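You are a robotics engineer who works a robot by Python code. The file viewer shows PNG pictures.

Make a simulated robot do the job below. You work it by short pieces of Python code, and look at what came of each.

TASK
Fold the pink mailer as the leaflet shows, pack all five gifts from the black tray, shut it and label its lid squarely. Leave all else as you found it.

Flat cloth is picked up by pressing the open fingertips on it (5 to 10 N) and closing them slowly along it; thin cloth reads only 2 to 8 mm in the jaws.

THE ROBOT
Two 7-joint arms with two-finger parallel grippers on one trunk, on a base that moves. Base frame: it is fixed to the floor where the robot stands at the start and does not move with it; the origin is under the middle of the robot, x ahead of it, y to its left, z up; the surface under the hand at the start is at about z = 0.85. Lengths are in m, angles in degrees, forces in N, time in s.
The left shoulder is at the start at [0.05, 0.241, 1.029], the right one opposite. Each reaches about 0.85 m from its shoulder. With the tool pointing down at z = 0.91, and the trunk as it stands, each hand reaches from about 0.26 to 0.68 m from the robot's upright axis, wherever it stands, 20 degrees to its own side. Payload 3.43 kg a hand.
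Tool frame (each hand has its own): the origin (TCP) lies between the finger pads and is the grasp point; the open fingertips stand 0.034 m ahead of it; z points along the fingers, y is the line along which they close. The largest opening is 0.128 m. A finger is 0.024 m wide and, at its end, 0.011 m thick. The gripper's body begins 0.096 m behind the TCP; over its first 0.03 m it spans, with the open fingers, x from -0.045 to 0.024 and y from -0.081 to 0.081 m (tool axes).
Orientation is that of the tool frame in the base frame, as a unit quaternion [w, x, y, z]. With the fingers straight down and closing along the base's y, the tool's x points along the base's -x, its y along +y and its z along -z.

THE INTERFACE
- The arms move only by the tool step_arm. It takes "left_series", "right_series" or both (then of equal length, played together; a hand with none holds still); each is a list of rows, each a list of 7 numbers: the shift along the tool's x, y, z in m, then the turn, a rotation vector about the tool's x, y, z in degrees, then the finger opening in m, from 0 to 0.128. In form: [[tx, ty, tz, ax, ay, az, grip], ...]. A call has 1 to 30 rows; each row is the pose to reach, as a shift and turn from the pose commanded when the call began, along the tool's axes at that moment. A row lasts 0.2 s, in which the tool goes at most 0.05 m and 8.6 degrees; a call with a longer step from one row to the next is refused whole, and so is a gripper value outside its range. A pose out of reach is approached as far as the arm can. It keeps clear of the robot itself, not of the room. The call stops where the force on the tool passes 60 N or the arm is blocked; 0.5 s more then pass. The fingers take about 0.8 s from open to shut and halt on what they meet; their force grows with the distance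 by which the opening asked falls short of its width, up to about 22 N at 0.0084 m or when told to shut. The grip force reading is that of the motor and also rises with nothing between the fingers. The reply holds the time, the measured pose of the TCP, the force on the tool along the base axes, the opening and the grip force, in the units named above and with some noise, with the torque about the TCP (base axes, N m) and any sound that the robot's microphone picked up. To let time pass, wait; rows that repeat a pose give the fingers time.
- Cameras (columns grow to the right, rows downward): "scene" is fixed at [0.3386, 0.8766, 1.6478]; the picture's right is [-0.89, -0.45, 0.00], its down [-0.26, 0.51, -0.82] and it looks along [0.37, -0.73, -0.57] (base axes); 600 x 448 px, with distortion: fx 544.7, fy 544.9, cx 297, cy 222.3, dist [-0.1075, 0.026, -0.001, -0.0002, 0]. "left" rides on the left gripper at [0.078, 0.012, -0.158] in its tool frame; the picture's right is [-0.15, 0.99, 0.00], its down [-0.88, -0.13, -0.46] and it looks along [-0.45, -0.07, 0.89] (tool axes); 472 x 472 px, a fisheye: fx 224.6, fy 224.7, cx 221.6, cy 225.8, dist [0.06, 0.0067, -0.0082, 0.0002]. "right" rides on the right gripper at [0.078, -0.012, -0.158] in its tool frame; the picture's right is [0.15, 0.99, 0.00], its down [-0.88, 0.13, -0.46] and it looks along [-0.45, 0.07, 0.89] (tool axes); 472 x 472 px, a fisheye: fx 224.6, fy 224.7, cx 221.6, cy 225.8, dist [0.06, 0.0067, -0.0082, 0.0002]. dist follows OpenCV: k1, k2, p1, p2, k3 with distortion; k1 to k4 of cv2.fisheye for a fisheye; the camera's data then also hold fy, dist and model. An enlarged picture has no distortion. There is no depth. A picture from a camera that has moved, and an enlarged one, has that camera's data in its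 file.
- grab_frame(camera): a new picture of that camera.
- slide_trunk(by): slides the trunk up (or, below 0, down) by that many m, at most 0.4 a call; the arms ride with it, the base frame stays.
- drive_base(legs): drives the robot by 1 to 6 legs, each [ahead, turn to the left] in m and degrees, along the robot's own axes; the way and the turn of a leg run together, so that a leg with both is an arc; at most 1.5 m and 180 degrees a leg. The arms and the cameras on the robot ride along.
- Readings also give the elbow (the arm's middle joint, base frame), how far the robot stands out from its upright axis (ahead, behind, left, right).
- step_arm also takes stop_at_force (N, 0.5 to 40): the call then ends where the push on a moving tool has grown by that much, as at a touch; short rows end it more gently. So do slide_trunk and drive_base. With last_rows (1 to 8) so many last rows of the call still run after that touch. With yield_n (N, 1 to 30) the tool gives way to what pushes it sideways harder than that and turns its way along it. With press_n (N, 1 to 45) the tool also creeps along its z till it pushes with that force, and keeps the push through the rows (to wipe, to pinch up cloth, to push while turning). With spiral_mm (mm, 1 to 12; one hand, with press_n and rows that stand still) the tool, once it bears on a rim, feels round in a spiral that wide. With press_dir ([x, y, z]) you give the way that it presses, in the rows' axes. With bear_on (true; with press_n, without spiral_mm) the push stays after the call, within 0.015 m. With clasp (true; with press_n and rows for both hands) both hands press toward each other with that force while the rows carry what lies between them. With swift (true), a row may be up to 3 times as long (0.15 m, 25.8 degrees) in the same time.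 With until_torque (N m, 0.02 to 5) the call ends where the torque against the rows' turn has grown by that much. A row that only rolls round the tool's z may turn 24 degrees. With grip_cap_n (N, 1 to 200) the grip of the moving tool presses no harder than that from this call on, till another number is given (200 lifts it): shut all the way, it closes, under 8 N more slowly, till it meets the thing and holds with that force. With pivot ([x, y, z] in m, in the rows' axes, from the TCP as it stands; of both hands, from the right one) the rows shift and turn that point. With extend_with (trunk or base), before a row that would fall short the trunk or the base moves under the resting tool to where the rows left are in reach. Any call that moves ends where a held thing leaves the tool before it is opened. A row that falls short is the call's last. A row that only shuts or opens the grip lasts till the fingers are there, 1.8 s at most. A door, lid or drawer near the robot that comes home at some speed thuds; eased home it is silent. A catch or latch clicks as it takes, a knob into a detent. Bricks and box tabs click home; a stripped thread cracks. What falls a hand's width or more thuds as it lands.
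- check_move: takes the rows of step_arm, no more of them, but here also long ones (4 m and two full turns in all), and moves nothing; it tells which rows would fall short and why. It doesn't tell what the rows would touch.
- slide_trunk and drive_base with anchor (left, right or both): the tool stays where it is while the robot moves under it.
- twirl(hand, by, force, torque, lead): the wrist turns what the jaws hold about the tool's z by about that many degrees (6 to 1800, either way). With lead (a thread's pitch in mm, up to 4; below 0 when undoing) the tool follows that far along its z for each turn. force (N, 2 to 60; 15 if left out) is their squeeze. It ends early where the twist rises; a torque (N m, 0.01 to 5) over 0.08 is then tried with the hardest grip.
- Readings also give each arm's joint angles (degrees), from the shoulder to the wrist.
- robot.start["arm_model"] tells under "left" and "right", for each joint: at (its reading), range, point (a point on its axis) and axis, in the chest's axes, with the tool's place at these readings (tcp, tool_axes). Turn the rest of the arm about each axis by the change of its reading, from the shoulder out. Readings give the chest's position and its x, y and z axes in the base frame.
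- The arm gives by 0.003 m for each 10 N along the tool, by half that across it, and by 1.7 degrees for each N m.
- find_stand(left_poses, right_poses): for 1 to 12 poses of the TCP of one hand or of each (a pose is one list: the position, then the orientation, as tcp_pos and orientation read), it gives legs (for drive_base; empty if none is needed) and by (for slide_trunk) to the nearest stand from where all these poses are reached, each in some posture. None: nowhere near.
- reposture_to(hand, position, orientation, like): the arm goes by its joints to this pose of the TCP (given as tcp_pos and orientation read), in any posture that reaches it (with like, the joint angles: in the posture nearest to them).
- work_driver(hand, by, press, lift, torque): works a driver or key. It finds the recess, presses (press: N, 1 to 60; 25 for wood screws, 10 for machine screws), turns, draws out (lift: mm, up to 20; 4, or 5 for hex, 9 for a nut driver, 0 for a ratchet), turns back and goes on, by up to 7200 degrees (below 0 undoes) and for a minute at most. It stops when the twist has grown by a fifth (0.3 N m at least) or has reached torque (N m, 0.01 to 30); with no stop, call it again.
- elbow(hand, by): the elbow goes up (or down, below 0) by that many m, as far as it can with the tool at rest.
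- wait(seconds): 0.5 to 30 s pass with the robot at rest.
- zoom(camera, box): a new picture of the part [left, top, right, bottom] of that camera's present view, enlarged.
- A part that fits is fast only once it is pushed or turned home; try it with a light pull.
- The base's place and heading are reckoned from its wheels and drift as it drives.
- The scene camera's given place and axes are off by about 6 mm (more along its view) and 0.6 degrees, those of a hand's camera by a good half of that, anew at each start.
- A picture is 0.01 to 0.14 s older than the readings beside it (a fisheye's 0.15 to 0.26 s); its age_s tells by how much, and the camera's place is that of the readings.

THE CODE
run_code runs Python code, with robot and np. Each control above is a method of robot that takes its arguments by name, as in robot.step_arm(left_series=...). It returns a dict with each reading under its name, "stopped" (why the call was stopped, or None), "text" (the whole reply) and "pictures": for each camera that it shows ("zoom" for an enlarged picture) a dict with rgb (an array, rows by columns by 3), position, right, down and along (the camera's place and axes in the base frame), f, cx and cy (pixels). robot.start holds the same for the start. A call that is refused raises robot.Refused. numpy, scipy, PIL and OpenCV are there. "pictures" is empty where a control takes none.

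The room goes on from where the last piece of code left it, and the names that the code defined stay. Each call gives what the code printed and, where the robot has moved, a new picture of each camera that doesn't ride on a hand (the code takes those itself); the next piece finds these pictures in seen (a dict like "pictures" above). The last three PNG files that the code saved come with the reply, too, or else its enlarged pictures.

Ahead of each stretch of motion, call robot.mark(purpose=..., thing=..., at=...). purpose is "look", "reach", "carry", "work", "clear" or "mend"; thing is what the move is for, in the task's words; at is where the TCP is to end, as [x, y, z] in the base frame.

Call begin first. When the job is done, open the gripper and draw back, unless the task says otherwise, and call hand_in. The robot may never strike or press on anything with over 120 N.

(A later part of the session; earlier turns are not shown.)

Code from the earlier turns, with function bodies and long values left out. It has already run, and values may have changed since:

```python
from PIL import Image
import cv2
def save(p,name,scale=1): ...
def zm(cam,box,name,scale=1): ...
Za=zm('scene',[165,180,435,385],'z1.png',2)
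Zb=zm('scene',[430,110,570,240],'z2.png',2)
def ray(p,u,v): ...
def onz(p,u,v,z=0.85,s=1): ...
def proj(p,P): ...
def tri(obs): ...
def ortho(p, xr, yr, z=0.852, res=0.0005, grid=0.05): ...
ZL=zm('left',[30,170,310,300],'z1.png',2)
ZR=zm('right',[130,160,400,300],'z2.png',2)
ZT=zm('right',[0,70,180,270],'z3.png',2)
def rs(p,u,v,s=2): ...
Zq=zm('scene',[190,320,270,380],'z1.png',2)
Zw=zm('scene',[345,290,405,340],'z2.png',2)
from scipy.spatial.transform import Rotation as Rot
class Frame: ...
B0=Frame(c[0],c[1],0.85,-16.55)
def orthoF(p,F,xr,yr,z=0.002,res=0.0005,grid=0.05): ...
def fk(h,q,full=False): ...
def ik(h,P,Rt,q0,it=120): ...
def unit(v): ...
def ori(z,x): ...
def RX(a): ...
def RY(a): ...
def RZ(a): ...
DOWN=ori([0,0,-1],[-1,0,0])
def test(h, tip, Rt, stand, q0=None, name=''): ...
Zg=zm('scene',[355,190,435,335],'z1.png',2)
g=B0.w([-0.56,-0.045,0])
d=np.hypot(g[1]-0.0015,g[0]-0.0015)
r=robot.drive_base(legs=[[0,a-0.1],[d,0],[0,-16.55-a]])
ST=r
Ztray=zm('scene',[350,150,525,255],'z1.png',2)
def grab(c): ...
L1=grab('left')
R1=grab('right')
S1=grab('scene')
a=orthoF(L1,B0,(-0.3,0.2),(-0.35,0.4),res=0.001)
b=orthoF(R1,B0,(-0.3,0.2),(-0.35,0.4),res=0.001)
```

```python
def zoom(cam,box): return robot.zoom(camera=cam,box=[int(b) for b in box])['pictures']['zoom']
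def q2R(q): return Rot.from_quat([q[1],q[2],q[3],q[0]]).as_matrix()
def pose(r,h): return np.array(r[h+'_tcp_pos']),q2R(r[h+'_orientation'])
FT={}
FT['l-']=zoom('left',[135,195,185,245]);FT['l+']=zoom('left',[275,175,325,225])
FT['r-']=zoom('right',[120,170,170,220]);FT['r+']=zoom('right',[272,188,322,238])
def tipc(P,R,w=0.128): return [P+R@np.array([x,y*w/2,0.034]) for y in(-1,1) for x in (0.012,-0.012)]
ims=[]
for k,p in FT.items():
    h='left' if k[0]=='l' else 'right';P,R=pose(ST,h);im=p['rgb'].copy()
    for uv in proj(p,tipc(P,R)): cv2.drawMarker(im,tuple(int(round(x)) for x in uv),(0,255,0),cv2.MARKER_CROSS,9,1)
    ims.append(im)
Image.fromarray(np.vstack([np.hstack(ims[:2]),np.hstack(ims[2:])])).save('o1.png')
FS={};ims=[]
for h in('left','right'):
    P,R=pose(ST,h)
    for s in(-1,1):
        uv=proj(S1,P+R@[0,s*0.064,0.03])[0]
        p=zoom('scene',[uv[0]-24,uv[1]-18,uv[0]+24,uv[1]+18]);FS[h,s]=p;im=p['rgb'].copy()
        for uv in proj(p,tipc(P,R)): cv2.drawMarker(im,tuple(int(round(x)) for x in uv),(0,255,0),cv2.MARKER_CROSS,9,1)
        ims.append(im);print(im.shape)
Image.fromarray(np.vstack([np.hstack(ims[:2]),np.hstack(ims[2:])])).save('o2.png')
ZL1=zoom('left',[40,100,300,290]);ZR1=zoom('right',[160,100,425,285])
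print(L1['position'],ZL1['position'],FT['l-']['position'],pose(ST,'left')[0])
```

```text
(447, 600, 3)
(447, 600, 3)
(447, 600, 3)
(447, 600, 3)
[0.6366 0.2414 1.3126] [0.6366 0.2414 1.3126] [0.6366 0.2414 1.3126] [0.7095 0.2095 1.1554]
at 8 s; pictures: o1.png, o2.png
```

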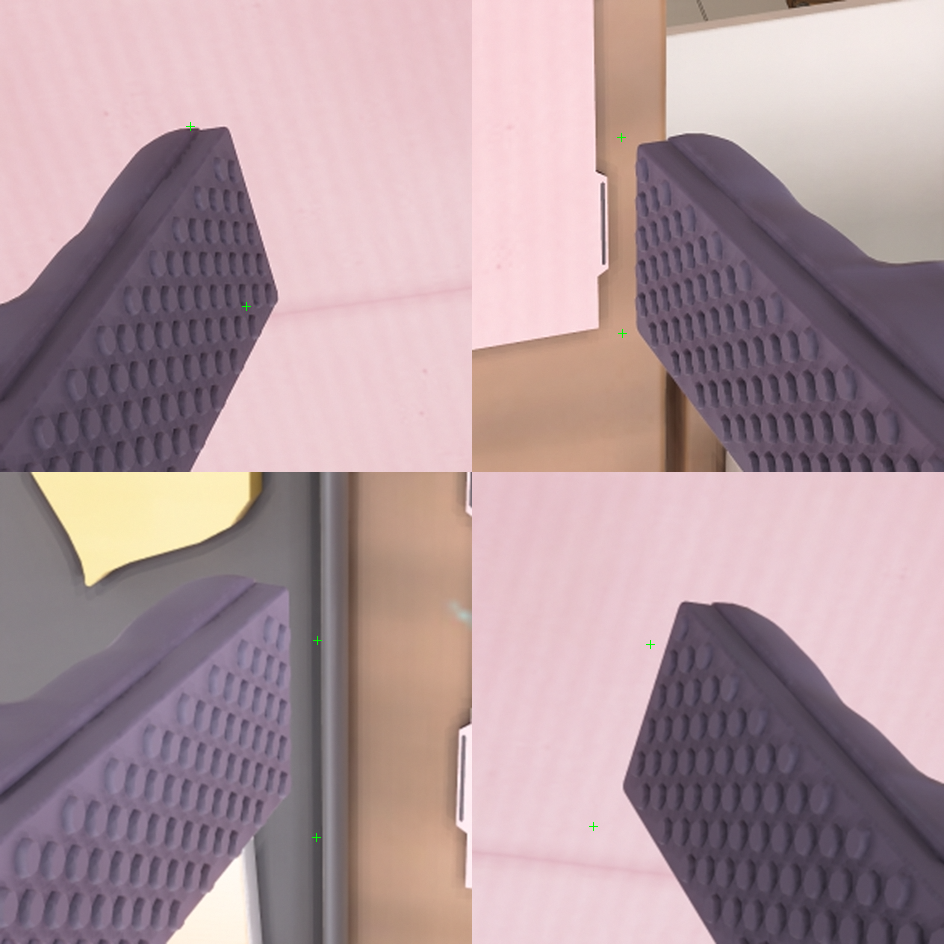

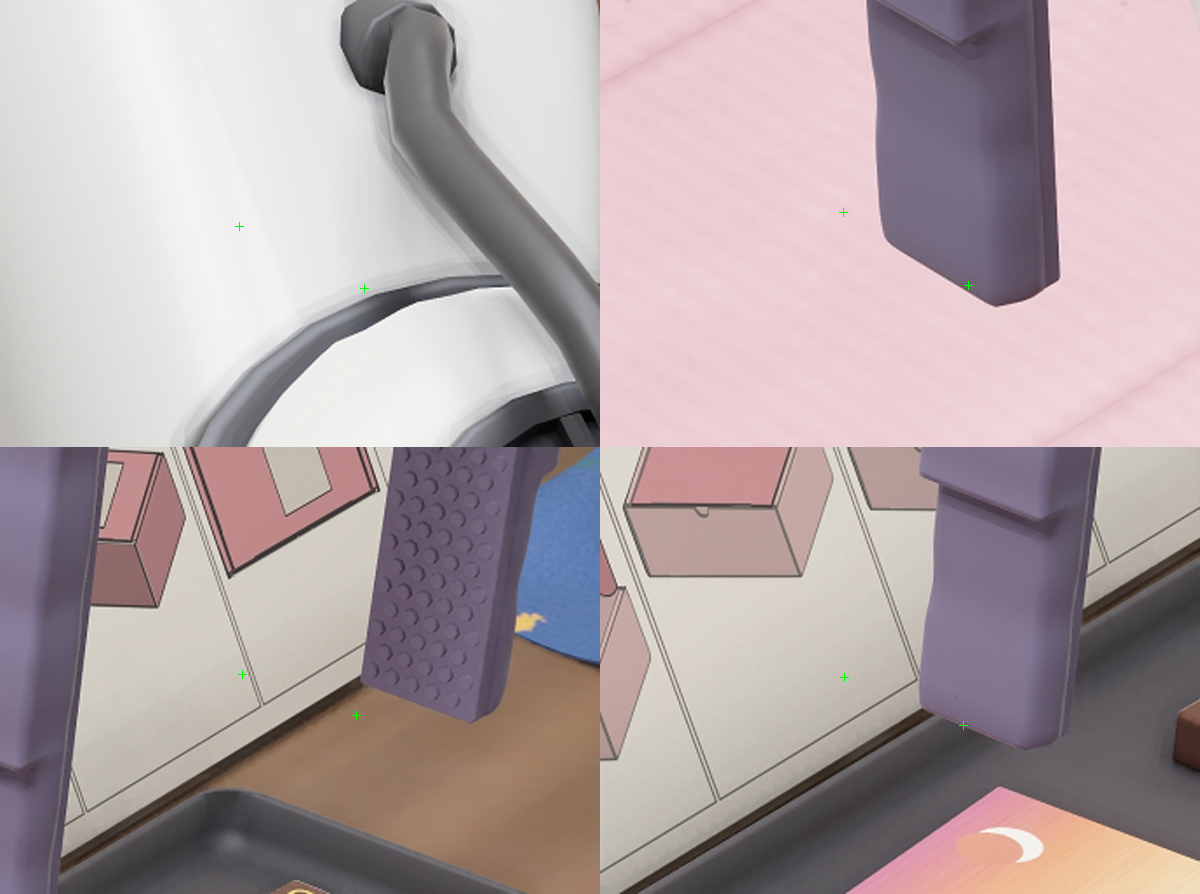

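```python
from scipy.optimize import least_squares
from scipy.ndimage import map_coordinates
ST0=robot.start
# blank edge model (flat), in blank frame: list of (axis, param, sign, fixed range)
def edge_samples(p,F,z=0.0025,search=0.02):
    out=[];rgb=p['rgb'].astype(float);bl=rgb[...,2];H,W=bl.shape
    E=[]
    for s in(1,-1):
        E+=[('yi',1,s,0.2965,x) for x in(-0.067,-0.018,-0.009,0,0.009,0.018,0.067)]
        E+=[('ye',1,s,0.196,x) for x in(-0.135,-0.125,-0.115,-0.105,0.105,0.115,0.125,0.135)]
        E+=[('yl',1,s,0.187,x) for x in(0.245,0.255,0.265,0.275)]
        E+=[('yt',1,s,0.108,x) for x in(0.335,0.35,0.365)]
        E+=[('xf',0,-1,0.1625,s*y) for y in(0.03,0.045,0.06,0.075,0.09,0.105)]
        E+=[('xt',0,1,0.394,s*y) for y in(0.01,0.04,0.07)]
        for t in(1,-1): E+=[('xi',0,t,0.075,s*y) for y in(0.235,0.245,0.255,0.265,0.275)]
    ts=np.arange(-0.008,0.008,0.0002)
    for n,ax,s,v,o in E:
        Q=np.zeros((len(ts),3));Q[:,ax]=s*(v+ts);Q[:,1-ax]=o;Q[:,2]=z
        uv=proj(p,F.w(Q))
        if uv.min()<2 or uv[:,0].max()>W-3 or uv[:,1].max()>H-3: continue
        c=np.stack([map_coordinates(rgb[...,k],[uv[:,1],uv[:,0]],order=1) for k in range(3)],1)
        a=c[:6].mean(0);b=c[-6:].mean(0)
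        if not(a[0]>190 and a[2]>170 and a[0]-a[1]>8 and b[0]-b[2]>25 and b[2]<170 and b[0]>110): continue
        th=(a[2]+min(b[2],c[:,2].min()))/2;i=np.argmax(c[:,2]<th)
        if i==0: continue
        f=(c[i-1,2]-th)/(c[i-1,2]-c[i,2]);u=uv[i-1]+f*(uv[i]-uv[i-1])
        out.append((n,ax,s,ray(p,*u)))
    return out
def slot_obs(p,F,z=0.0015):
    out=[]
    for sx in(1,-1):
        for sy in(1,-1):
            xr=(sx*0.0415-0.024,sx*0.0415+0.024);yr=(sy*0.117-0.012,sy*0.117+0.012)
            im=orthoF(p,F,xr,yr,z=z,res=0.0003,grid=0).astype(float)
            bd=np.r_[im[0,:,2],im[-1,:,2],im[:,0,2],im[:,-1,2]]
            if bd.min()<150: continue
            w=np.clip(np.median(bd)-25-im[...,2],0,30)
            if w.sum()<3000: continue
            ii,jj=np.indices(w.shape);P=F.w([xr[1]-0.0003*(w*ii).sum()/w.sum(),yr[1]-0.0003*(w*jj).sum()/w.sum(),z])
            o=np.array(p['position']);out.append((sx,sy,(o,unit(P-o))))
    return out
def sh(dx,dy,dyaw=0): o=B0.w([dx,dy,0]);return Frame(o[0],o[1],0.85,B0.yaw+dyaw)
views=[('scene',0,Za,sh(0,-0.001),None),('scene',0,Ztray,sh(0,-0.001),None),
 ('left',0,ZL,sh(0.011,0.005),pose(ST0,'left')[1]),('right',0,ZR,sh(0.002,0.002),pose(ST0,'right')[1]),
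 ('left',1,ZL1,sh(0.017,0.012,0.4),pose(ST,'left')[1]),('right',1,ZR1,sh(0.006,0.009,0.6),pose(ST,'right')[1])]
OB=[(c,e,Rt,edge_samples(p,F),slot_obs(p,F)) for c,e,p,F,Rt in views]
print([(len(o[3]),len(o[4])) for o in OB])
tips=[] # cam, epoch, ray, Rt, hand pose, sx, sy
for k,(a,b) in {'l-':((227,127),(277,299)),'l+':((166,145),(166,329)),'r-':((289,116),(289,323)),'r+':((210,130),(151,315))}.items():
    h='left' if k[0]=='l' else 'right';sy=1 if k[1]=='+' else -1
    # tool pose consistent with this picture: from nominal mount
    for sx,uv in((1,a),(-1,b)): tips.append((h,1,ray(FT[k],*uv),pose(ST,h)[1],(np.array(FT[k]['position'])-pose(ST,h)[1]@np.array([0.078,0.012 if h=='left' else -0.012,-0.158]),pose(ST,h)[1]),sx,sy))
for h,sy,sx,uv in[('left',1,1,(460,277)),('right',-1,-1,(362,236)),('right',-1,1,(474,275)),('right',1,1,(469,284))]:
    tips.append(('scene',1,ray(FS[h,sy],*uv),None,pose(ST,h),sx,sy))
tips.append(('scene',0,rs(Zw,781,750),None,pose(ST0,'left'),1,1))
tips.append(('scene',0,rs(Zg,615,541),None,pose(ST0,'left'),-1,-1));tips.append(('scene',0,rs(Zg,695,560),None,pose(ST0,'left'),1,-1))
names=['yi','ye','yl','yt','xf','xt','xi','sx','sy'];d0=np.array([.2965,.196,.187,.108,.1625,.394,.075,.0415,.117])
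piv=np.array([0.16,0.145,0])
def unpack(x): return dict(scene=x[0:6],left=x[6:12],right=x[12:18],odo=x[18:21],blank=x[21:25],dims=dict(zip(names,d0+x[25:34])),tip=x[34:37])
def to1(U,P,vec=False):  # epoch 0 frame -> present reckoned frame
    R=RZ(np.degrees(U['odo'][2]))
    return R@P if vec else R@(P-piv)+piv+np.r_[U['odo'][:2],0]
def corr(U,c,e,ry,Rt):
    o,d=ry;k=U[c]
    if c=='scene': return o+k[:3],Rot.from_rotvec(k[3:]).apply(d)   # scene is fitted straight in the present frame
    o=o+Rt@k[:3];d=Rot.from_rotvec(Rt@k[3:]).apply(d)
    return (to1(U,o),to1(U,d,True)) if e==0 else (o,d)
def resid(x):
    U=unpack(x);b=U['blank'];F=Frame(B0.o[0]+b[0],B0.o[1]+b[1],0.85+b[2],B0.yaw+np.degrees(b[3]));r=[]
    def hit(o,d,z): return F.l(o+d*(F.o[2]+z-o[2])/d[2])
    for c,e,Rt,ed,sl in OB:
        sg=0.001 if e or c=='scene' else 0.002
        for n,ax,s,ry in ed: r.append((s*hit(*corr(U,c,e,ry,Rt),0.0025)[ax]-U['dims'][n])/sg/1.5)
        for sx,sy,ry in sl:
            P=hit(*corr(U,c,e,ry,Rt),0.0022);r+=[(sx*P[0]-U['dims']['sx'])/sg,(sy*P[1]-U['dims']['sy'])/sg]
    for c,e,ry,Rt,(P,R),sx,sy in tips:
        Q=P+R@np.array([sx*(0.011+U['tip'][0]),sy*(0.064+U['tip'][1]),0.034+U['tip'][2]])
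        if e==0: Q=to1(U,Q)
        o,d=corr(U,c,e,ry,Rt);r+=list(np.cross(Q-o,d)/(0.001 if c=='scene' else 0.0004))
    r+=list(x[0:3]/0.01)+list(x[3:6]/0.012)
    for k in(6,12): r+=list(x[k:k+3]/0.003)+list(x[k+3:k+6]/0.006)
    r+=list(x[18:20]/0.008)+[x[20]/0.01]+[x[23]/0.01]+list(x[25:34]/0.01)+list(x[34:37]/0.0007)
    return np.array(r)
sol=least_squares(resid,np.zeros(37),loss='soft_l1',x_scale=0.01);U=unpack(sol.x)
print(U);print(np.sqrt((sol.fun**2).mean()),np.round(sol.fun[-37-45+3:-34],1))
cov=np.linalg.inv(sol.jac.T@sol.jac);print(np.sqrt(np.diag(cov))[21:25])
```

```text
[(65, 3), (20, 0), (36, 1), (35, 1), (56, 4), (60, 4)]
{'scene': array([ 0.0058, -0.0061, -0.01  , -0.0038, -0.0016,  0.0144]), 'left': array([ 0.0035, -0.004 , -0.0061,  0.0007,  0.0023, -0.0002]), 'right': array([-0.0078,  0.0017,  0.0059,  0.0003, -0.0007,  0.0043]), 'odo': array([ 0.0047, -0.0004,  0.0163]), 'blank': array([0.0152, 0.0044, 0.0021, 0.0131]), 'dims': {'yi': np.float64(0.2929397276170218), 'ye': np.float64(0.19417952007732728), 'yl': np.float64(0.18538218842646464), 'yt': np.float64(0.10720400965349518), 'xf': np.float64(0.16115566548745638), 'xt': np.float64(0.3904596274867535), 'xi': np.float64(0.0744740554938433), 'sx': np.float64(0.04158297036482323), 'sy': np.float64(0.11634456394308174)}, 'tip': array([ 0.0007,  0.001 , -0.    ])}
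0.3875719416200743 [ 0.3  0.3 -0.  -0.3  0.  -0.1  0.1 -0.5 -0.1  0.1 -0.2  0.   0.2  0.7 -0.2 -0.5 -0.3 -0.   0.1 -0.3 -0.  -0.1  0.1 -0.  -1.3  0.1 -1.1  0.6  0.1  0.1  0.2
 -0.1  0.4 -0.2 -0.2  0.3  1.6  0.2  0.2  0.9  0.6 -0.5 -0.5 -0.  -0.1]
[0.0009 0.0006 0.0014 0.0017]
at 8 s; pictures: none, as the robot has not moved
```

```python
b=U['blank'];T=Frame(B0.o[0]+b[0],B0.o[1]+b[1],0.85+b[2],B0.yaw+np.degrees(b[3]));print(T.o,T.yaw)
CAL={k:U[k].copy() for k in('scene','left','right')}
LAST={'r':ST}
def fix(p,cam,Rt=None):
    p=dict(p);k=CAL[cam]
    if cam=='scene': dp=k[:3];Rr=Rot.from_rotvec(k[3:])
    else:
        if Rt is None: Rt=pose(LAST['r'],cam)[1]
        dp=Rt@k[:3];Rr=Rot.from_rotvec(Rt@k[3:])
    p['position']=np.array(p['position'])+dp
    for a in('right','down','along'): p[a]=Rr.apply(np.array(p[a]))
    return p
def G(cam): return fix(grab(cam),cam)
def Zm(cam,box): return fix(zoom(cam,box),cam)
# panels: name -> (parent, hinge point, hinge axis (valley fold positive), outline in flat coords)
TH=0.0025;HZ=0.00125
PAN={'base':(None,None,None,[(-.0795,-.1213),(.0795,-.1213),(.0795,.1213),(-.0795,.1213)]),
'front':('base',(-.0795,0),(0,1,0),[(-.0795,-.12),(-.161,-.12),(-.161,.12),(-.0795,.12)]),
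'back':('base',(.0795,0),(0,-1,0),[(.0795,-.119),(.1615,-.119),(.1615,.119),(.0795,.119)]),
'lid':('back',(.1615,0),(0,-1,0),[(.1615,-.11),(.3135,-.11),(.3135,.11),(.1615,.11)]),
'tuck':('lid',(.3135,0),(0,-1,0),[(.3135,-.107),(.372,-.107),(.385,-.102),(.3905,-.088),(.3905,.088),(.385,.102),(.372,.107),(.3135,.107)])}
for n,s in(('L',1),('R',-1)):
    m=lambda L:[(x,s*y) for x,y in L]
    PAN['earF'+n]=('front',(0,s*.119),(s,0,0),m([(-.082,.119),(-.082,.19),(-.086,.194),(-.143,.194),(-.156,.168),(-.159,.119)]))
    PAN['earB'+n]=('back',(0,s*.119),(s,0,0),m([(.082,.119),(.082,.19),(.086,.194),(.143,.194),(.156,.168),(.159,.119)]))
    PAN['side'+n]=('base',(0,s*.1213),(s,0,0),m([(-.0795,.1213),(-.0795,.2055),(.0795,.2055),(.0795,.1213)]))
    PAN['spine'+n]=('side'+n,(0,s*.2055),(s,0,0),m([(-.076,.2055),(-.076,.2115),(.076,.2115),(.076,.2055)]))
    PAN['inner'+n]=('spine'+n,(0,s*.2115),(s,0,0),m([(-.076,.2115),(-.0735,.293),(-.056,.293),(-.055,.296),(-.028,.296),(-.027,.293),(.027,.293),(.028,.296),(.055,.296),(.056,.293),(.0735,.293),(.076,.2115)]))
    PAN['flap'+n]=('lid',(0,s*.11),(s,0,0),m([(.163,.11),(.168,.13),(.185,.153),(.228,.1854),(.282,.1854),(.308,.11)]))
def panel_tf(n,A):
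    par,hp,ax,_=PAN[n]
    if par is None: return np.eye(3),np.zeros(3)
    R,t=panel_tf(par,A);Ri=Rot.from_rotvec(np.radians(A.get(n,0))*np.array(ax,float)).as_matrix();h=np.array([hp[0],hp[1],HZ])
    return R@Ri,R@(h-Ri@h)+t
def pp(n,xy,A,z=HZ):
    R,t=panel_tf(n,A);xy=np.atleast_2d(xy);return np.c_[xy,np.full(len(xy),z)]@R.T+t
def boxF(x,y,yaw=0): o=T.w([x,y,0]);return Frame(o[0],o[1],o[2],T.yaw+yaw)
def overlay(p,F,A,scale=2,col=(0,160,0),only=None,z=HZ):
    im=np.array(Image.fromarray(p['rgb']).resize((int(p['rgb'].shape[1]*scale),int(p['rgb'].shape[0]*scale)),Image.LANCZOS))
    for n in (only or PAN):
        V=F.w(pp(n,PAN[n][3],A,z));V=np.vstack([np.linspace(V[i],V[(i+1)%len(V)],8) for i in range(len(V))])
        if p.get('model')!='fisheye' and ((V-p['position'])@p['along']).min()<0.01: continue
        uv=(proj(p,V)+0.5)*scale-0.5
        cv2.polylines(im,[np.round(uv*8).astype(np.int32)],True,col,1,cv2.LINE_AA,3)
    return im
Zaf=fix(Za,'scene')
Image.fromarray(overlay(Zaf,T,{},z=TH)).save('o1.png')
Zqf=fix(Zq,'scene')
Image.fromarray(orthoF(Zqf,T,(-0.09,0.09),(0.17,0.33),z=TH,res=0.0002,grid=0.01)).save('o2.png')
Image.fromarray(orthoF(fix(Ztray,'scene'),T,(-0.22,0.2),(-0.75,-0.25),z=0.018,res=0.0005,grid=0.05)).save('o3.png')
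print(T.l(ST['chest position']))
```

```text
[0.7237 0.0346 0.8521] -15.80015302605646
[-0.5713 -0.047   0.2665]
at 8 s; pictures: o1.png, o2.png, o3.png
```

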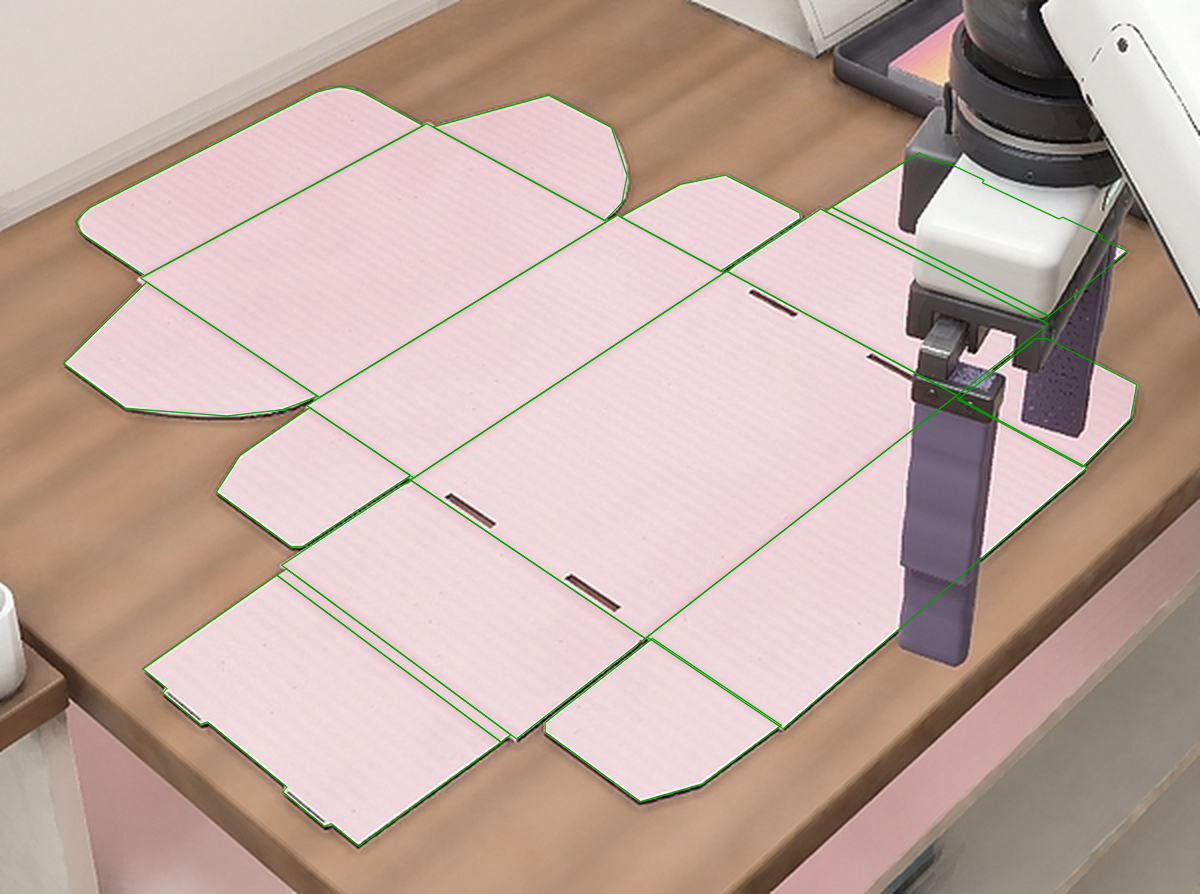

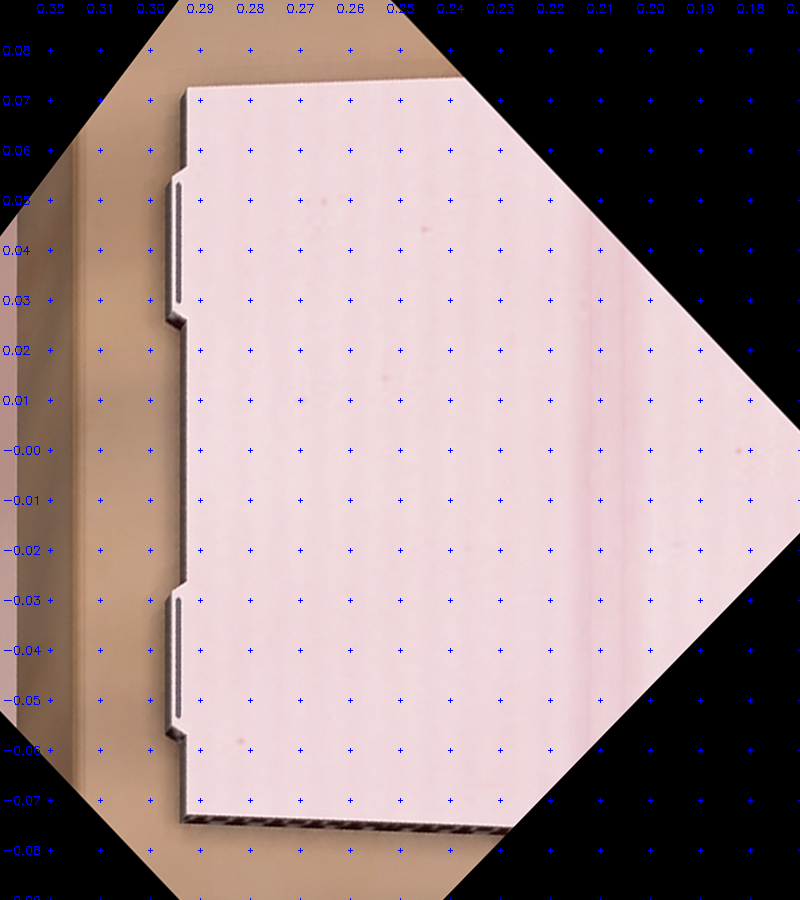

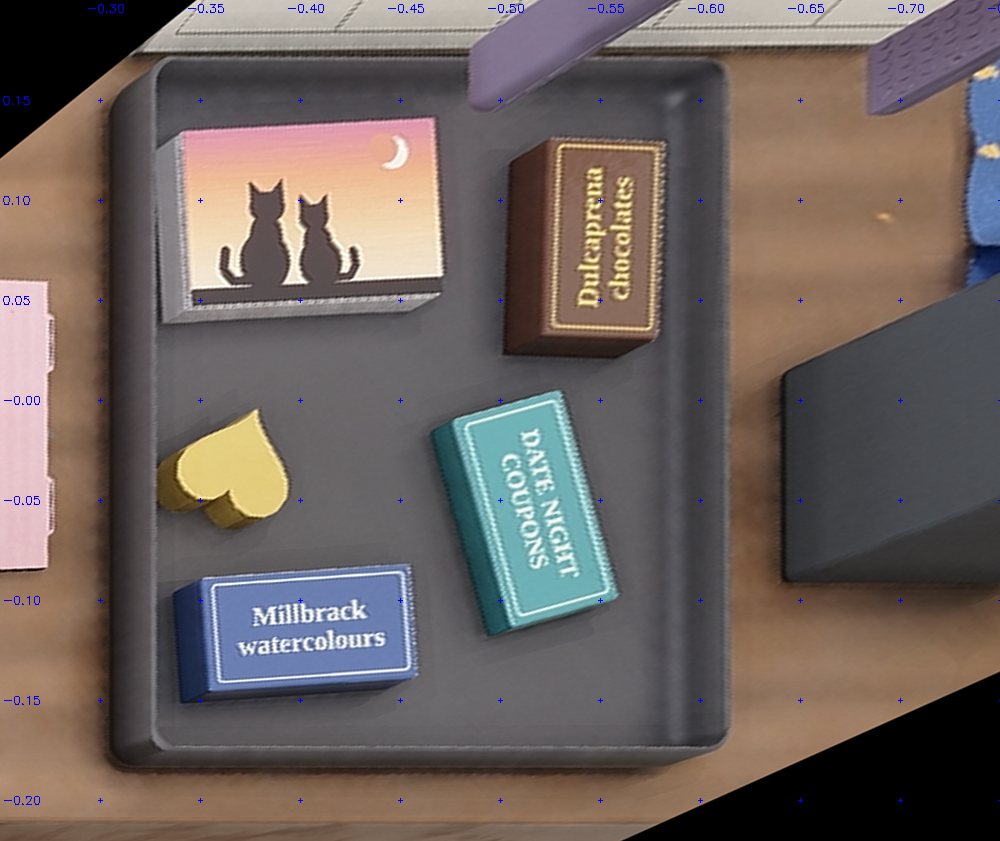

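```python
from scipy.spatial.transform import Slerp
for n,s in(('L',1),('R',-1)):
    m=lambda L:[(x,s*y) for x,y in L]
    PAN['side'+n]=('base',(0,s*.1213),(s,0,0),m([(-.0795,.1213),(-.0795,.205),(.0795,.205),(.0795,.1213)]))
    PAN['spine'+n]=('side'+n,(0,s*.205),(s,0,0),m([(-.076,.205),(-.076,.212),(.076,.212),(.076,.205)]))
    PAN['inner'+n]=('spine'+n,(0,s*.212),(s,0,0),m([(-.076,.212),(-.0735,.293),(-.056,.293),(-.055,.296),(-.028,.296),(-.027,.293),(.027,.293),(.028,.296),(.055,.296),(.056,.293),(.0735,.293),(.076,.212)]))
HANDS=('left','right');TIP=0.034
def toW(F,tip,R): Rw=F.R@R;return F.w(tip)-TIP*Rw[:,2],Rw
def fromW(F,P,Rw): return F.l(P+TIP*Rw[:,2]),F.R.T@Rw
CMD={h:pose(ST,h) for h in HANDS};GRIP={h:0.128 for h in HANDS}
def cur(h,F=None): return fromW(F or T,*CMD[h])
def meas(h,F=None): return fromW(F or T,*pose(LAST['r'],h))
def dense(h,wps,F,v=0.045,w=8.0):
    """wps: (tip,R,grip[,v]) in frame F -> dense list of (P,Rw,grip,time in rows)"""
    out=[(CMD[h][0],CMD[h][1],GRIP[h],0.0)]
    for wp in wps:
        P,R=toW(F,wp[0],wp[1]);g=wp[2] if len(wp)>2 and wp[2] is not None else out[-1][2];vv=wp[3] if len(wp)>3 else v
        P0,R0,g0,t0=out[-1];ang=np.degrees(Rot.from_matrix(R0.T@R).magnitude())
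        dt=max(np.linalg.norm(P-P0)/vv,ang/w,abs(g-g0)/0.03,1e-3);out.append((P,R,g,t0+dt))
    return out
def sample(D,n):
    t=np.array([d[3] for d in D]);ts=np.linspace(0,t[-1],n+1)[1:];ts[-1]=t[-1]
    Rs=Slerp(t,Rot.from_matrix([d[1] for d in D]))(ts).as_matrix()
    Ps=np.stack([np.interp(ts,t,[d[0][k] for d in D]) for k in range(3)],1);gs=np.interp(ts,t,[d[2] for d in D])
    return list(zip(Ps,Rs,gs))
def plan(F=None,v=0.045,w=8.0,n=None,**hw):
    D={h:dense(h,wps,F or T,v,w) for h,wps in hw.items()}
    N=max(n or 1,max(int(np.ceil(d[-1][3]-1e-6)) for d in D.values()))
    return {h:sample(d,N) for h,d in D.items()}
def rows(h,S):
    P0,R0=CMD[h]
    return [[*map(float,R0.T@(P-P0)),*map(float,np.degrees(Rot.from_matrix(R0.T@R).as_rotvec())),float(np.clip(g,0,0.128))] for P,R,g in S]
def chk(PL,k=30):
    N=len(next(iter(PL.values())));idx=np.unique(np.linspace(0,N-1,min(N,k)).round().astype(int))
    r=robot.check_move(**{h+'_series':rows(h,[S[i] for i in idx]) for h,S in PL.items()});print(N,'rows:',r['text'])
def show(r,hs=HANDS,F=None):
    F=F or T
    for h in hs:
        t,R=fromW(F,*pose(r,h));tc,Rc=cur(h,F)
        print(h,'tip',t,'err mm',np.round((t-tc)*1000,1),'%.1fdeg'%np.degrees(Rot.from_matrix(Rc.T@R).magnitude()),'F',np.round(F.R.T@np.array(r[h+'_force']),1),'w',r[h+'_width'],'gf',r[h+'_finger_force'],'q',np.round(r[h+'_joint angles']).astype(int))
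    extra=[l for l in r['text'].split('\n') if not l.startswith(('left_','right_','clock','trunk travel','robot x','stands out','chest '))]
    print('t',r['clock'],'stopped:',r['stopped'],extra)
def sync(h): CMD[h]=pose(LAST['r'],h)
def run(PL,hold=0,free=True,quiet=False,F=None,**kw):
    PL={h:list(S)+[S[-1]]*hold for h,S in PL.items()};N=len(next(iter(PL.values())))
    k=int(np.ceil(N/30));step=int(np.ceil(N/k))
    for i in range(0,N,step):
        r=robot.step_arm(**{h+'_series':rows(h,S[i:i+step]) for h,S in PL.items()},**kw);LAST['r']=r
        for h,S in PL.items():
            P,R,g=S[i:i+step][-1];GRIP[h]=float(g);Pm,Rm=pose(r,h)
            if r['stopped'] or 'press_n' in kw or 'yield_n' in kw or np.linalg.norm(Pm-P)>0.008: 
                if np.linalg.norm(Pm-P)>0.008: print('  ',h,'is %.1f mm from its aim'%(1000*np.linalg.norm(Pm-P)))
                CMD[h]=(Pm,Rm if np.degrees(Rot.from_matrix(R.T@Rm).magnitude())>1.2 else R)
            else: CMD[h]=(P+(0.5*(Pm-P) if free and np.linalg.norm(r[h+'_force'])<2.2 else 0),R)
        if r['stopped']: break
    if not quiet: show(r,F=F)
    return r
# gripper shape (tool axes, from the TCP)
def boxpts(x,y,z,d=0.004):
    ax=[np.linspace(a,b,max(2,int(np.ceil(abs(b-a)/d))+1)) for a,b in(x,y,z)];Q=np.stack(np.meshgrid(*ax,indexing='ij'),-1)
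    m=np.ones(Q.shape[:3],bool);m[1:-1,1:-1,1:-1]=False;return Q[m]
BODY=np.vstack([boxpts((-.025,.024),(-.075,.075),(-.15,-.096),.008),boxpts((-.047,-.025),(-.035,.035),(-.165,-.1),.008),boxpts((-.04,.04),(-.04,.04),(-.28,-.15),.012)])
def gpts(h,w):
    s=1 if h=='left' else -1;o={'body':BODY,'cam':boxpts((.065,.112),(s*.012-.02,s*.012+.02),(-.2,-.152),.01)}
    for k,sg in(('f+',1),('f-',-1)):
        f=np.vstack([boxpts((-.012,.012),(0,.011),(.003,.034),.003),boxpts((-.012,.012),(0,.016),(-.072,.003)),boxpts((-.014,.014),(0,.018),(-.096,-.072))]);f[:,1]=sg*(f[:,1]+w/2);o[k]=f
    return o
def pdist(Q,n,A):
    R,t=panel_tf(n,A);q=(Q-t)@R;V=np.array(PAN[n][3]);a=V;b=np.roll(V,-1,0);e=b-a
    u=np.clip((((q[:,None,:2]-a)*e).sum(2))/(e*e).sum(1),0,1);d2=np.linalg.norm(q[:,None,:2]-a-u[...,None]*e,axis=2).min(1)
    y=q[:,1:2];x=q[:,0:1];ins=(((a[:,1]>y)!=(b[:,1]>y))&(x<e[:,0]*(y-a[:,1])/np.where(e[:,1]==0,1e-9,e[:,1])+a[:,0])).sum(1)%2==1
    return np.hypot(np.where(ins,0,d2),q[:,2]-HZ).min()-HZ
def clear(h,P,R,w,F,A,lim=0.012):
    o=[]
    for k,Q in gpts(h,w).items():
        Qw=Q@R.T+P;Qt=T.l(Qw);m=(Qt[:,0]>-0.204)&(Qt[:,1]<0.317)
        if m.any() and Qt[m,2].min()<lim: o.append('%s-table %.0f'%(k,1000*Qt[m,2].min()))
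        Qb=F.l(Qw)
        for n in PAN:
            c=pp(n,np.mean(PAN[n][3],0),A)[0];near=Qb[np.linalg.norm(Qb-c,axis=1)<0.17]
            if len(near):
                d=pdist(near,n,A)
                if d<lim: o.append('%s-%s %.0f'%(k,n,1000*d))
    return o
def clr(PL,F,A,lim=0.008,every=1):
    for h,S in PL.items():
        for i in list(range(0,len(S)-1,every))+[len(S)-1]:
            o=clear(h,*S[i],F,A(i) if callable(A) else A,lim)
            if o: print(h,i,o)
from scipy.spatial import cKDTree
def handgap(PL):
    N=len(next(iter(PL.values())));o=[]
    for i in range(N):
        Q=[]
        for h in HANDS:
            P,R,w=PL[h][i] if h in PL else (*CMD[h],GRIP[h]);Q.append(np.vstack(list(gpts(h,w).values()))@R.T+P)
        o.append(cKDTree(Q[0]).query(Q[1])[0].min())
    print('hand gap mm',np.round(np.array(o)*1000).astype(int))
print(cur('left'),cur('right'))
RL=RX(-25)@DOWN;print(RL)
RRf=lambda tau: RY(-tau)@RZ(-90)@DOWN
PL=plan(left=[([0.005,0.055,0.06],RL,0.0),([0.005,0.045,0.016],RL,0.0,0.025)],right=[([-0.235,-0.005,0.06],RRf(22),0.08)])
chk(PL);handgap(PL);clr(PL,T,{})
```

```text
(array([-0.0613,  0.1644,  0.2693]), array([[-1.    ,  0.0032,  0.    ],
       [ 0.0032,  1.    ,  0.    ],
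       [ 0.    ,  0.    , -1.    ]])) (array([-0.068 , -0.2009,  0.25  ]), array([[-1.    ,  0.0052,  0.    ],
       [ 0.0052,  1.    ,  0.    ],
       [ 0.    ,  0.    , -1.    ]]))
[[-1.      0.      0.    ]
 [ 0.      0.9063 -0.4226]
 [ 0.     -0.4226 -0.9063]]
12 rows: every row is in reach
hand gap mm [188 172 160 149 142 141 142 148 152 147 145 146]
at 8 s; pictures: scene
```

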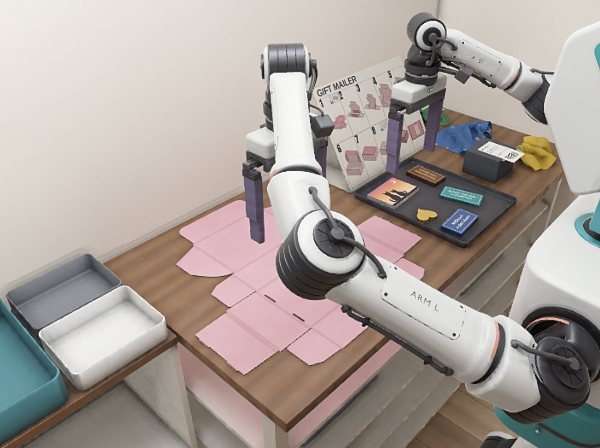

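```python
robot.mark(purpose='reach',thing='pink mailer',at=toW(T,[0.005,0.045,0.007],RL)[0].tolist())
r=run(PL)
r=run(plan(v=0.003,left=[([0.005,0.045,-0.002],RL,0.0)]),stop_at_force=4)
```

```text
left tip [0.003  0.0454 0.0166] err mm [-1.   0.2  0.3] 0.2deg F [ 0.  -1.1 -0.5] w 0.0002 gf 17.5 q [  90   31  -92   70  -69   73 -144]
right tip [-0.2351 -0.0052  0.059 ] err mm [-0.  -0.1 -0.5] 0.1deg F [-0.7  0.4  0.4] w 0.0805 gf 0.2 q [ 122    0 -102  120  -88   75   28]
t 11.5 stopped: None ["left joints allow a turn about the tool's z of: [30.0, -340.0]", "right joints allow a turn about the tool's z of: [140.0, -200.0]"]
left tip [0.0052 0.044  0.0055] err mm [-0.   0.1 -0. ] 0.2deg F [-0.1 -0.8  0.7] w 0.0002 gf 17.4 q [  89   30  -92   69  -69   72 -145]
right tip [-0.2352 -0.0052  0.059 ] err mm [-0.1 -0.1 -0.5] 0.1deg F [ 0.6  0.3 -0.9] w 0.0805 gf 0.0 q [ 122    0 -102  120  -88   75   28]
t 13.4 stopped: stopped in row 7 (left hand): the force on the tool changed by as much as was asked; the commanded pose now lies on the row's line, as far along as the tool got ["left joints allow a turn about the tool's z of: [30.0, -340.0]", "stopped in row 7 (left hand): the force on the tool changed by as much as was asked; the commanded pose now lies on the row's line, as far along as the tool got"]
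at 13 s; pictures: scene
```

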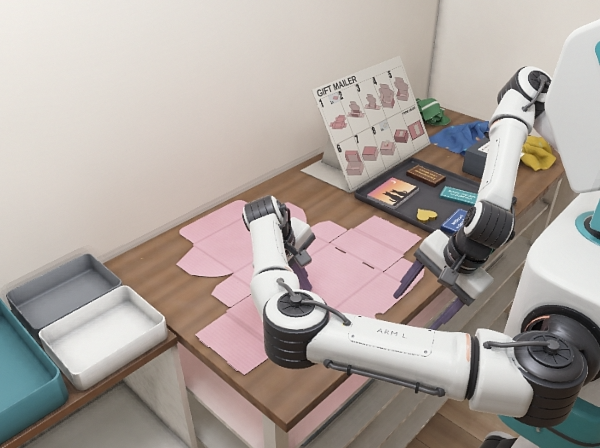

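```python
def tdir(h,v,F=None): return [float(x) for x in CMD[h][1].T@((F or T).R@np.array(v,float))]
t0,_=cur('left');t1=t0+[-0.085,0.048,0]
robot.mark(purpose='work',thing='pink mailer',at=toW(T,t1,RL)[0].tolist())
PL=plan(v=0.012,left=[(t1,RL,0.0)]);PL['left']=[(*CMD['left'],0.0)]*2+PL['left']
r=run(PL,press_n=7,press_dir=tdir('left',[0,0,-1]),bear_on=True)
Lp=G('left');Rp=G('right');Sp=G('scene')
BF=boxF(-0.085,0.048)
Image.fromarray(overlay(Lp,BF,{})).save('l.png');Image.fromarray(overlay(Rp,BF,{})).save('r.png')
Image.fromarray(overlay(Zm('scene',[165,200,465,425]),BF,{})).save('s.png')
```

```text
left tip [-0.0786  0.0918  0.0053] err mm [ 0.4 -0.2  0.1] 0.8deg F [ 3.5 -1.4  6.7] w 0.0002 gf 16.9 q [  89   49  -93   96  -73   68 -137]
right tip [-0.2353 -0.0053  0.0591] err mm [-0.2 -0.2 -0.4] 0.1deg F [ 0.4 -0.1  0.3] w 0.0805 gf 0.1 q [ 122    0 -102  120  -88   75   28]
t 16.1 stopped: None ["left joints allow a turn about the tool's z of: [30.0, -330.0]"]
at 16 s; pictures: scene, l.png, r.png, s.png
```

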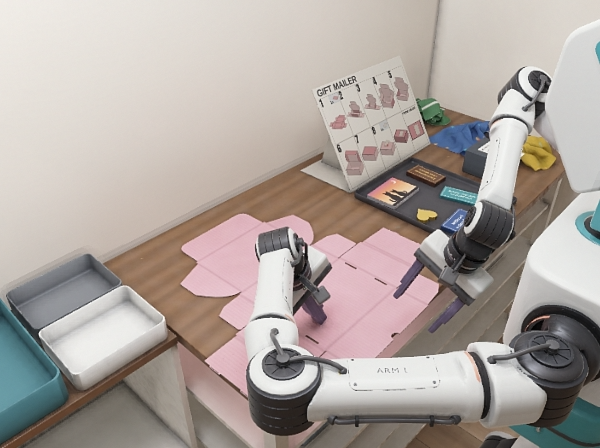

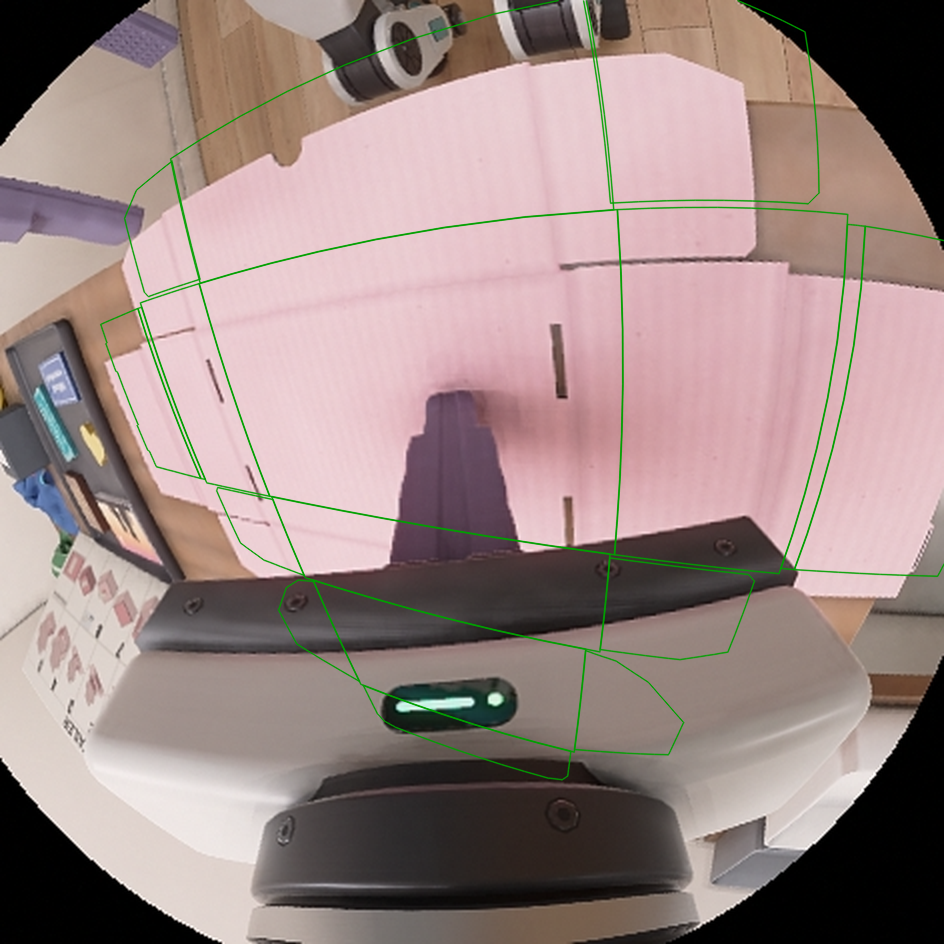

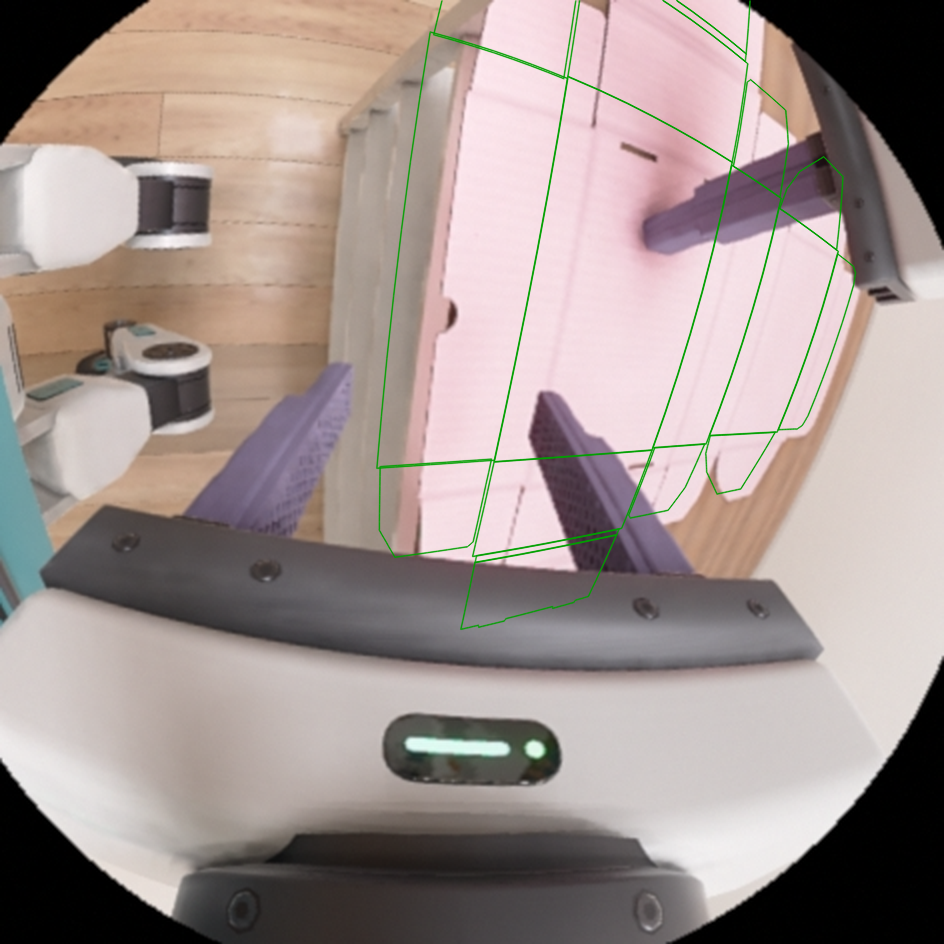

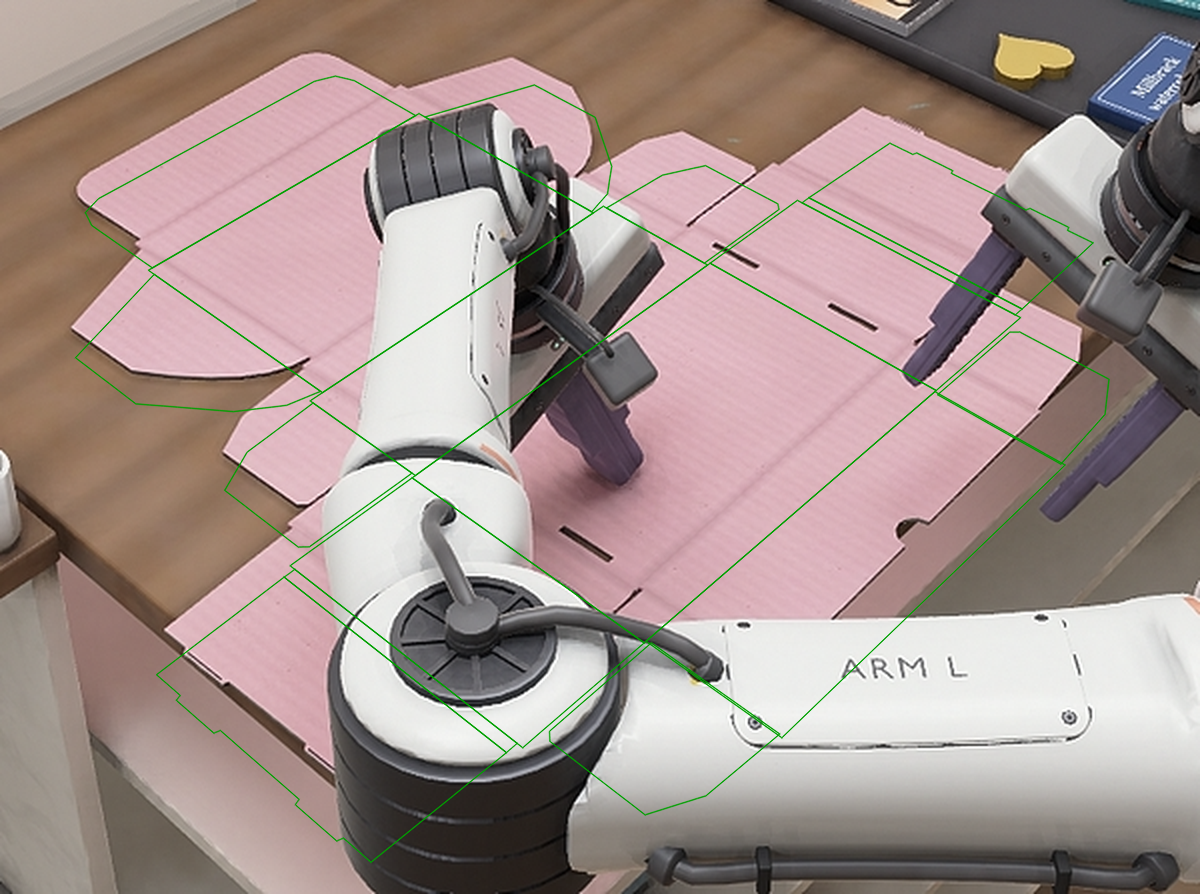

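```python
def fitpose(pics,F):
    for it in range(2):
        ob=[(edge_samples(p,F),slot_obs(p,F)) for p in pics];l=T.l(F.o)
        def res(x):
            Fx=boxF(l[0]+x[0],l[1]+x[1],F.yaw-T.yaw+np.degrees(x[2]));r=[]
            hit=lambda ry,z:Fx.l(ry[0]+ry[1]*(Fx.o[2]+z-ry[0][2])/ry[1][2])
            for ed,sl in ob:
                for n,ax,s,ry in ed: r.append((s*hit(ry,0.0025)[ax]-U['dims'][n])/0.001)
                for sx,sy,ry in sl: P=hit(ry,0.0022);r+=[(sx*P[0]-0.0416)/0.0007,(sy*P[1]-0.1163)/0.0007]
            return np.array(r)
        s=least_squares(res,np.zeros(3),loss='soft_l1',x_scale=0.01);x=s.x
        F=boxF(l[0]+x[0],l[1]+x[1],F.yaw-T.yaw+np.degrees(x[2]))
    print([(len(a),len(b)) for a,b in ob],'rms',np.sqrt((s.fun**2).mean()).round(2),'pose',T.l(F.o),round(F.yaw-T.yaw,2));return F
Zs=Zm('scene',[165,200,465,425])
for uv in[(586,543),(735,255),(853,317)]: print(T.l(onz(Zs,*uv,T.o[2]+0.002,2)))
a=T.l(onz(Zs,586,543,T.o[2]+0.002,2));b=T.l(onz(Zs,735,255,T.o[2]+0.002,2));c=T.l(onz(Zs,853,317,T.o[2]+0.002,2))
m=(a+b)/2;yaw=np.degrees(np.arctan2(*(a-c)[1::-1]))-90
BF=fitpose([Zs],boxF(m[0],m[1],yaw));fitpose([Lp],BF);fitpose([Rp],BF)
print(meas('left',BF)[0])
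Image.fromarray(orthoF(Zs,T,(-0.3,0.2),(-0.3,0.4),z=0,res=0.0007)).save('o1.png')
```

```text
[-0.1023  0.1416  0.002 ]
[-0.0123 -0.0883  0.002 ]
[-0.0961 -0.0908  0.002 ]
[(63, 2)] rms 0.35 pose [-0.0577  0.0271  0.    ] 1.72
[(45, 2)] rms 1.21 pose [-0.06    0.0295  0.    ] 1.8
[(30, 1)] rms 2.05 pose [-0.0563  0.0272  0.    ] 1.76
[-0.019   0.0653  0.0053]
at 16 s; pictures: o1.png
```

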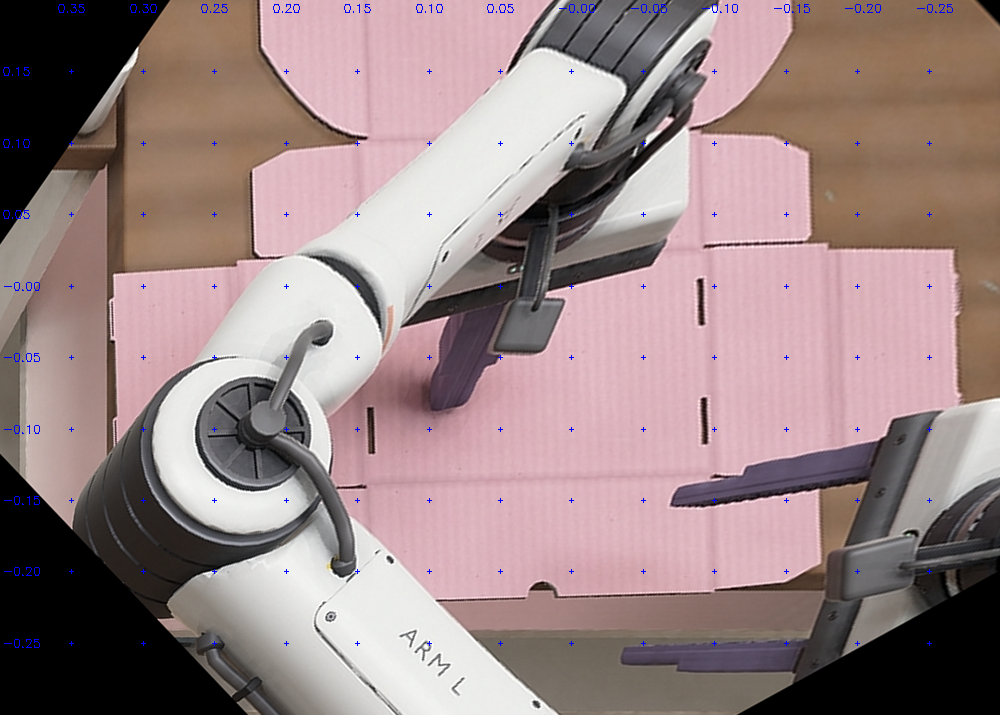

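```python
def front_wp(th,d,tau,w,Y=-0.045,off=0.0):
    R=RRf(tau);A={'front':th}
    if th<=90-tau+1e-6: Q=pp('front',[-0.161,Y],A,z=-off)[0]+d*R[:,2]
    else: Q=pp('front',[-0.161+d,Y],A,z=-off)[0]
    return (Q+w/2*R[:,1],R,w)
R27=RRf(27);Y=-0.045
wp=[(np.array([-0.161-0.008,Y,0.004])+0.04*R27[:,1],R27,0.08,0.03),(np.array([-0.161+0.002,Y,-0.016])+0.04*R27[:,1],R27,0.08,0.015)]
ths=[3,10,20,30,40,50,60]
wp+=[(*front_wp(t,np.interp(t,[0,35,60],[0.018,0.018,0.032]),27,np.interp(t,[0,20,60],[0.08,0.08,0.055])),0.012) for t in ths]
PL=plan(F=BF,right=wp);chk(PL);handgap(PL)
for w_,t in zip(wp,[0,0]+ths): print(t,clear('right',*toW(BF,w_[0],w_[1]),w_[2],BF,{'front':t},0.008), T.l(BF.w(w_[0]-w_[2]/2*w_[1][:,1])))
wp2=[front_wp(t,0.032,max(0,90-t),0.05) for t in(70,80,90,100,110,120)]
P2={'right':[(*toW(BF,a,b),c) for a,b,c in wp2]};handgap(P2)
print(clear('left',*CMD['left'],0,BF,{'front':118},0.012))
```

```text
10 rows: every row is in reach
hand gap mm [120 111 105  99  98  98  99  99  95  92]
0 ['f--front 7'] [-0.2252 -0.023   0.004 ]
0 ['f--front 5'] [-0.2152 -0.0227 -0.016 ]
3 ['f--front -0'] [-0.209  -0.0225 -0.0118]
10 ['f--front -0'] [-0.208  -0.0225 -0.0019]
20 ['f--front 0'] [-0.2046 -0.0224  0.0119]
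30 ['f--front 0'] [-0.1988 -0.0222  0.0249]
40 ['f--front 0'] [-0.1895 -0.0219  0.0341]
50 ['f--front 0'] [-0.1771 -0.0215  0.0394]
60 ['f--front 0'] [-0.1631 -0.0211  0.0427]
hand gap mm [88 59 35 34 32 28]
['f+-table 1', 'f+-base -1', 'f+-front 10', 'f+-earFL 12', 'f--table 5', 'f--base 3', 'f--front 9']
at 16 s; pictures: scene
```

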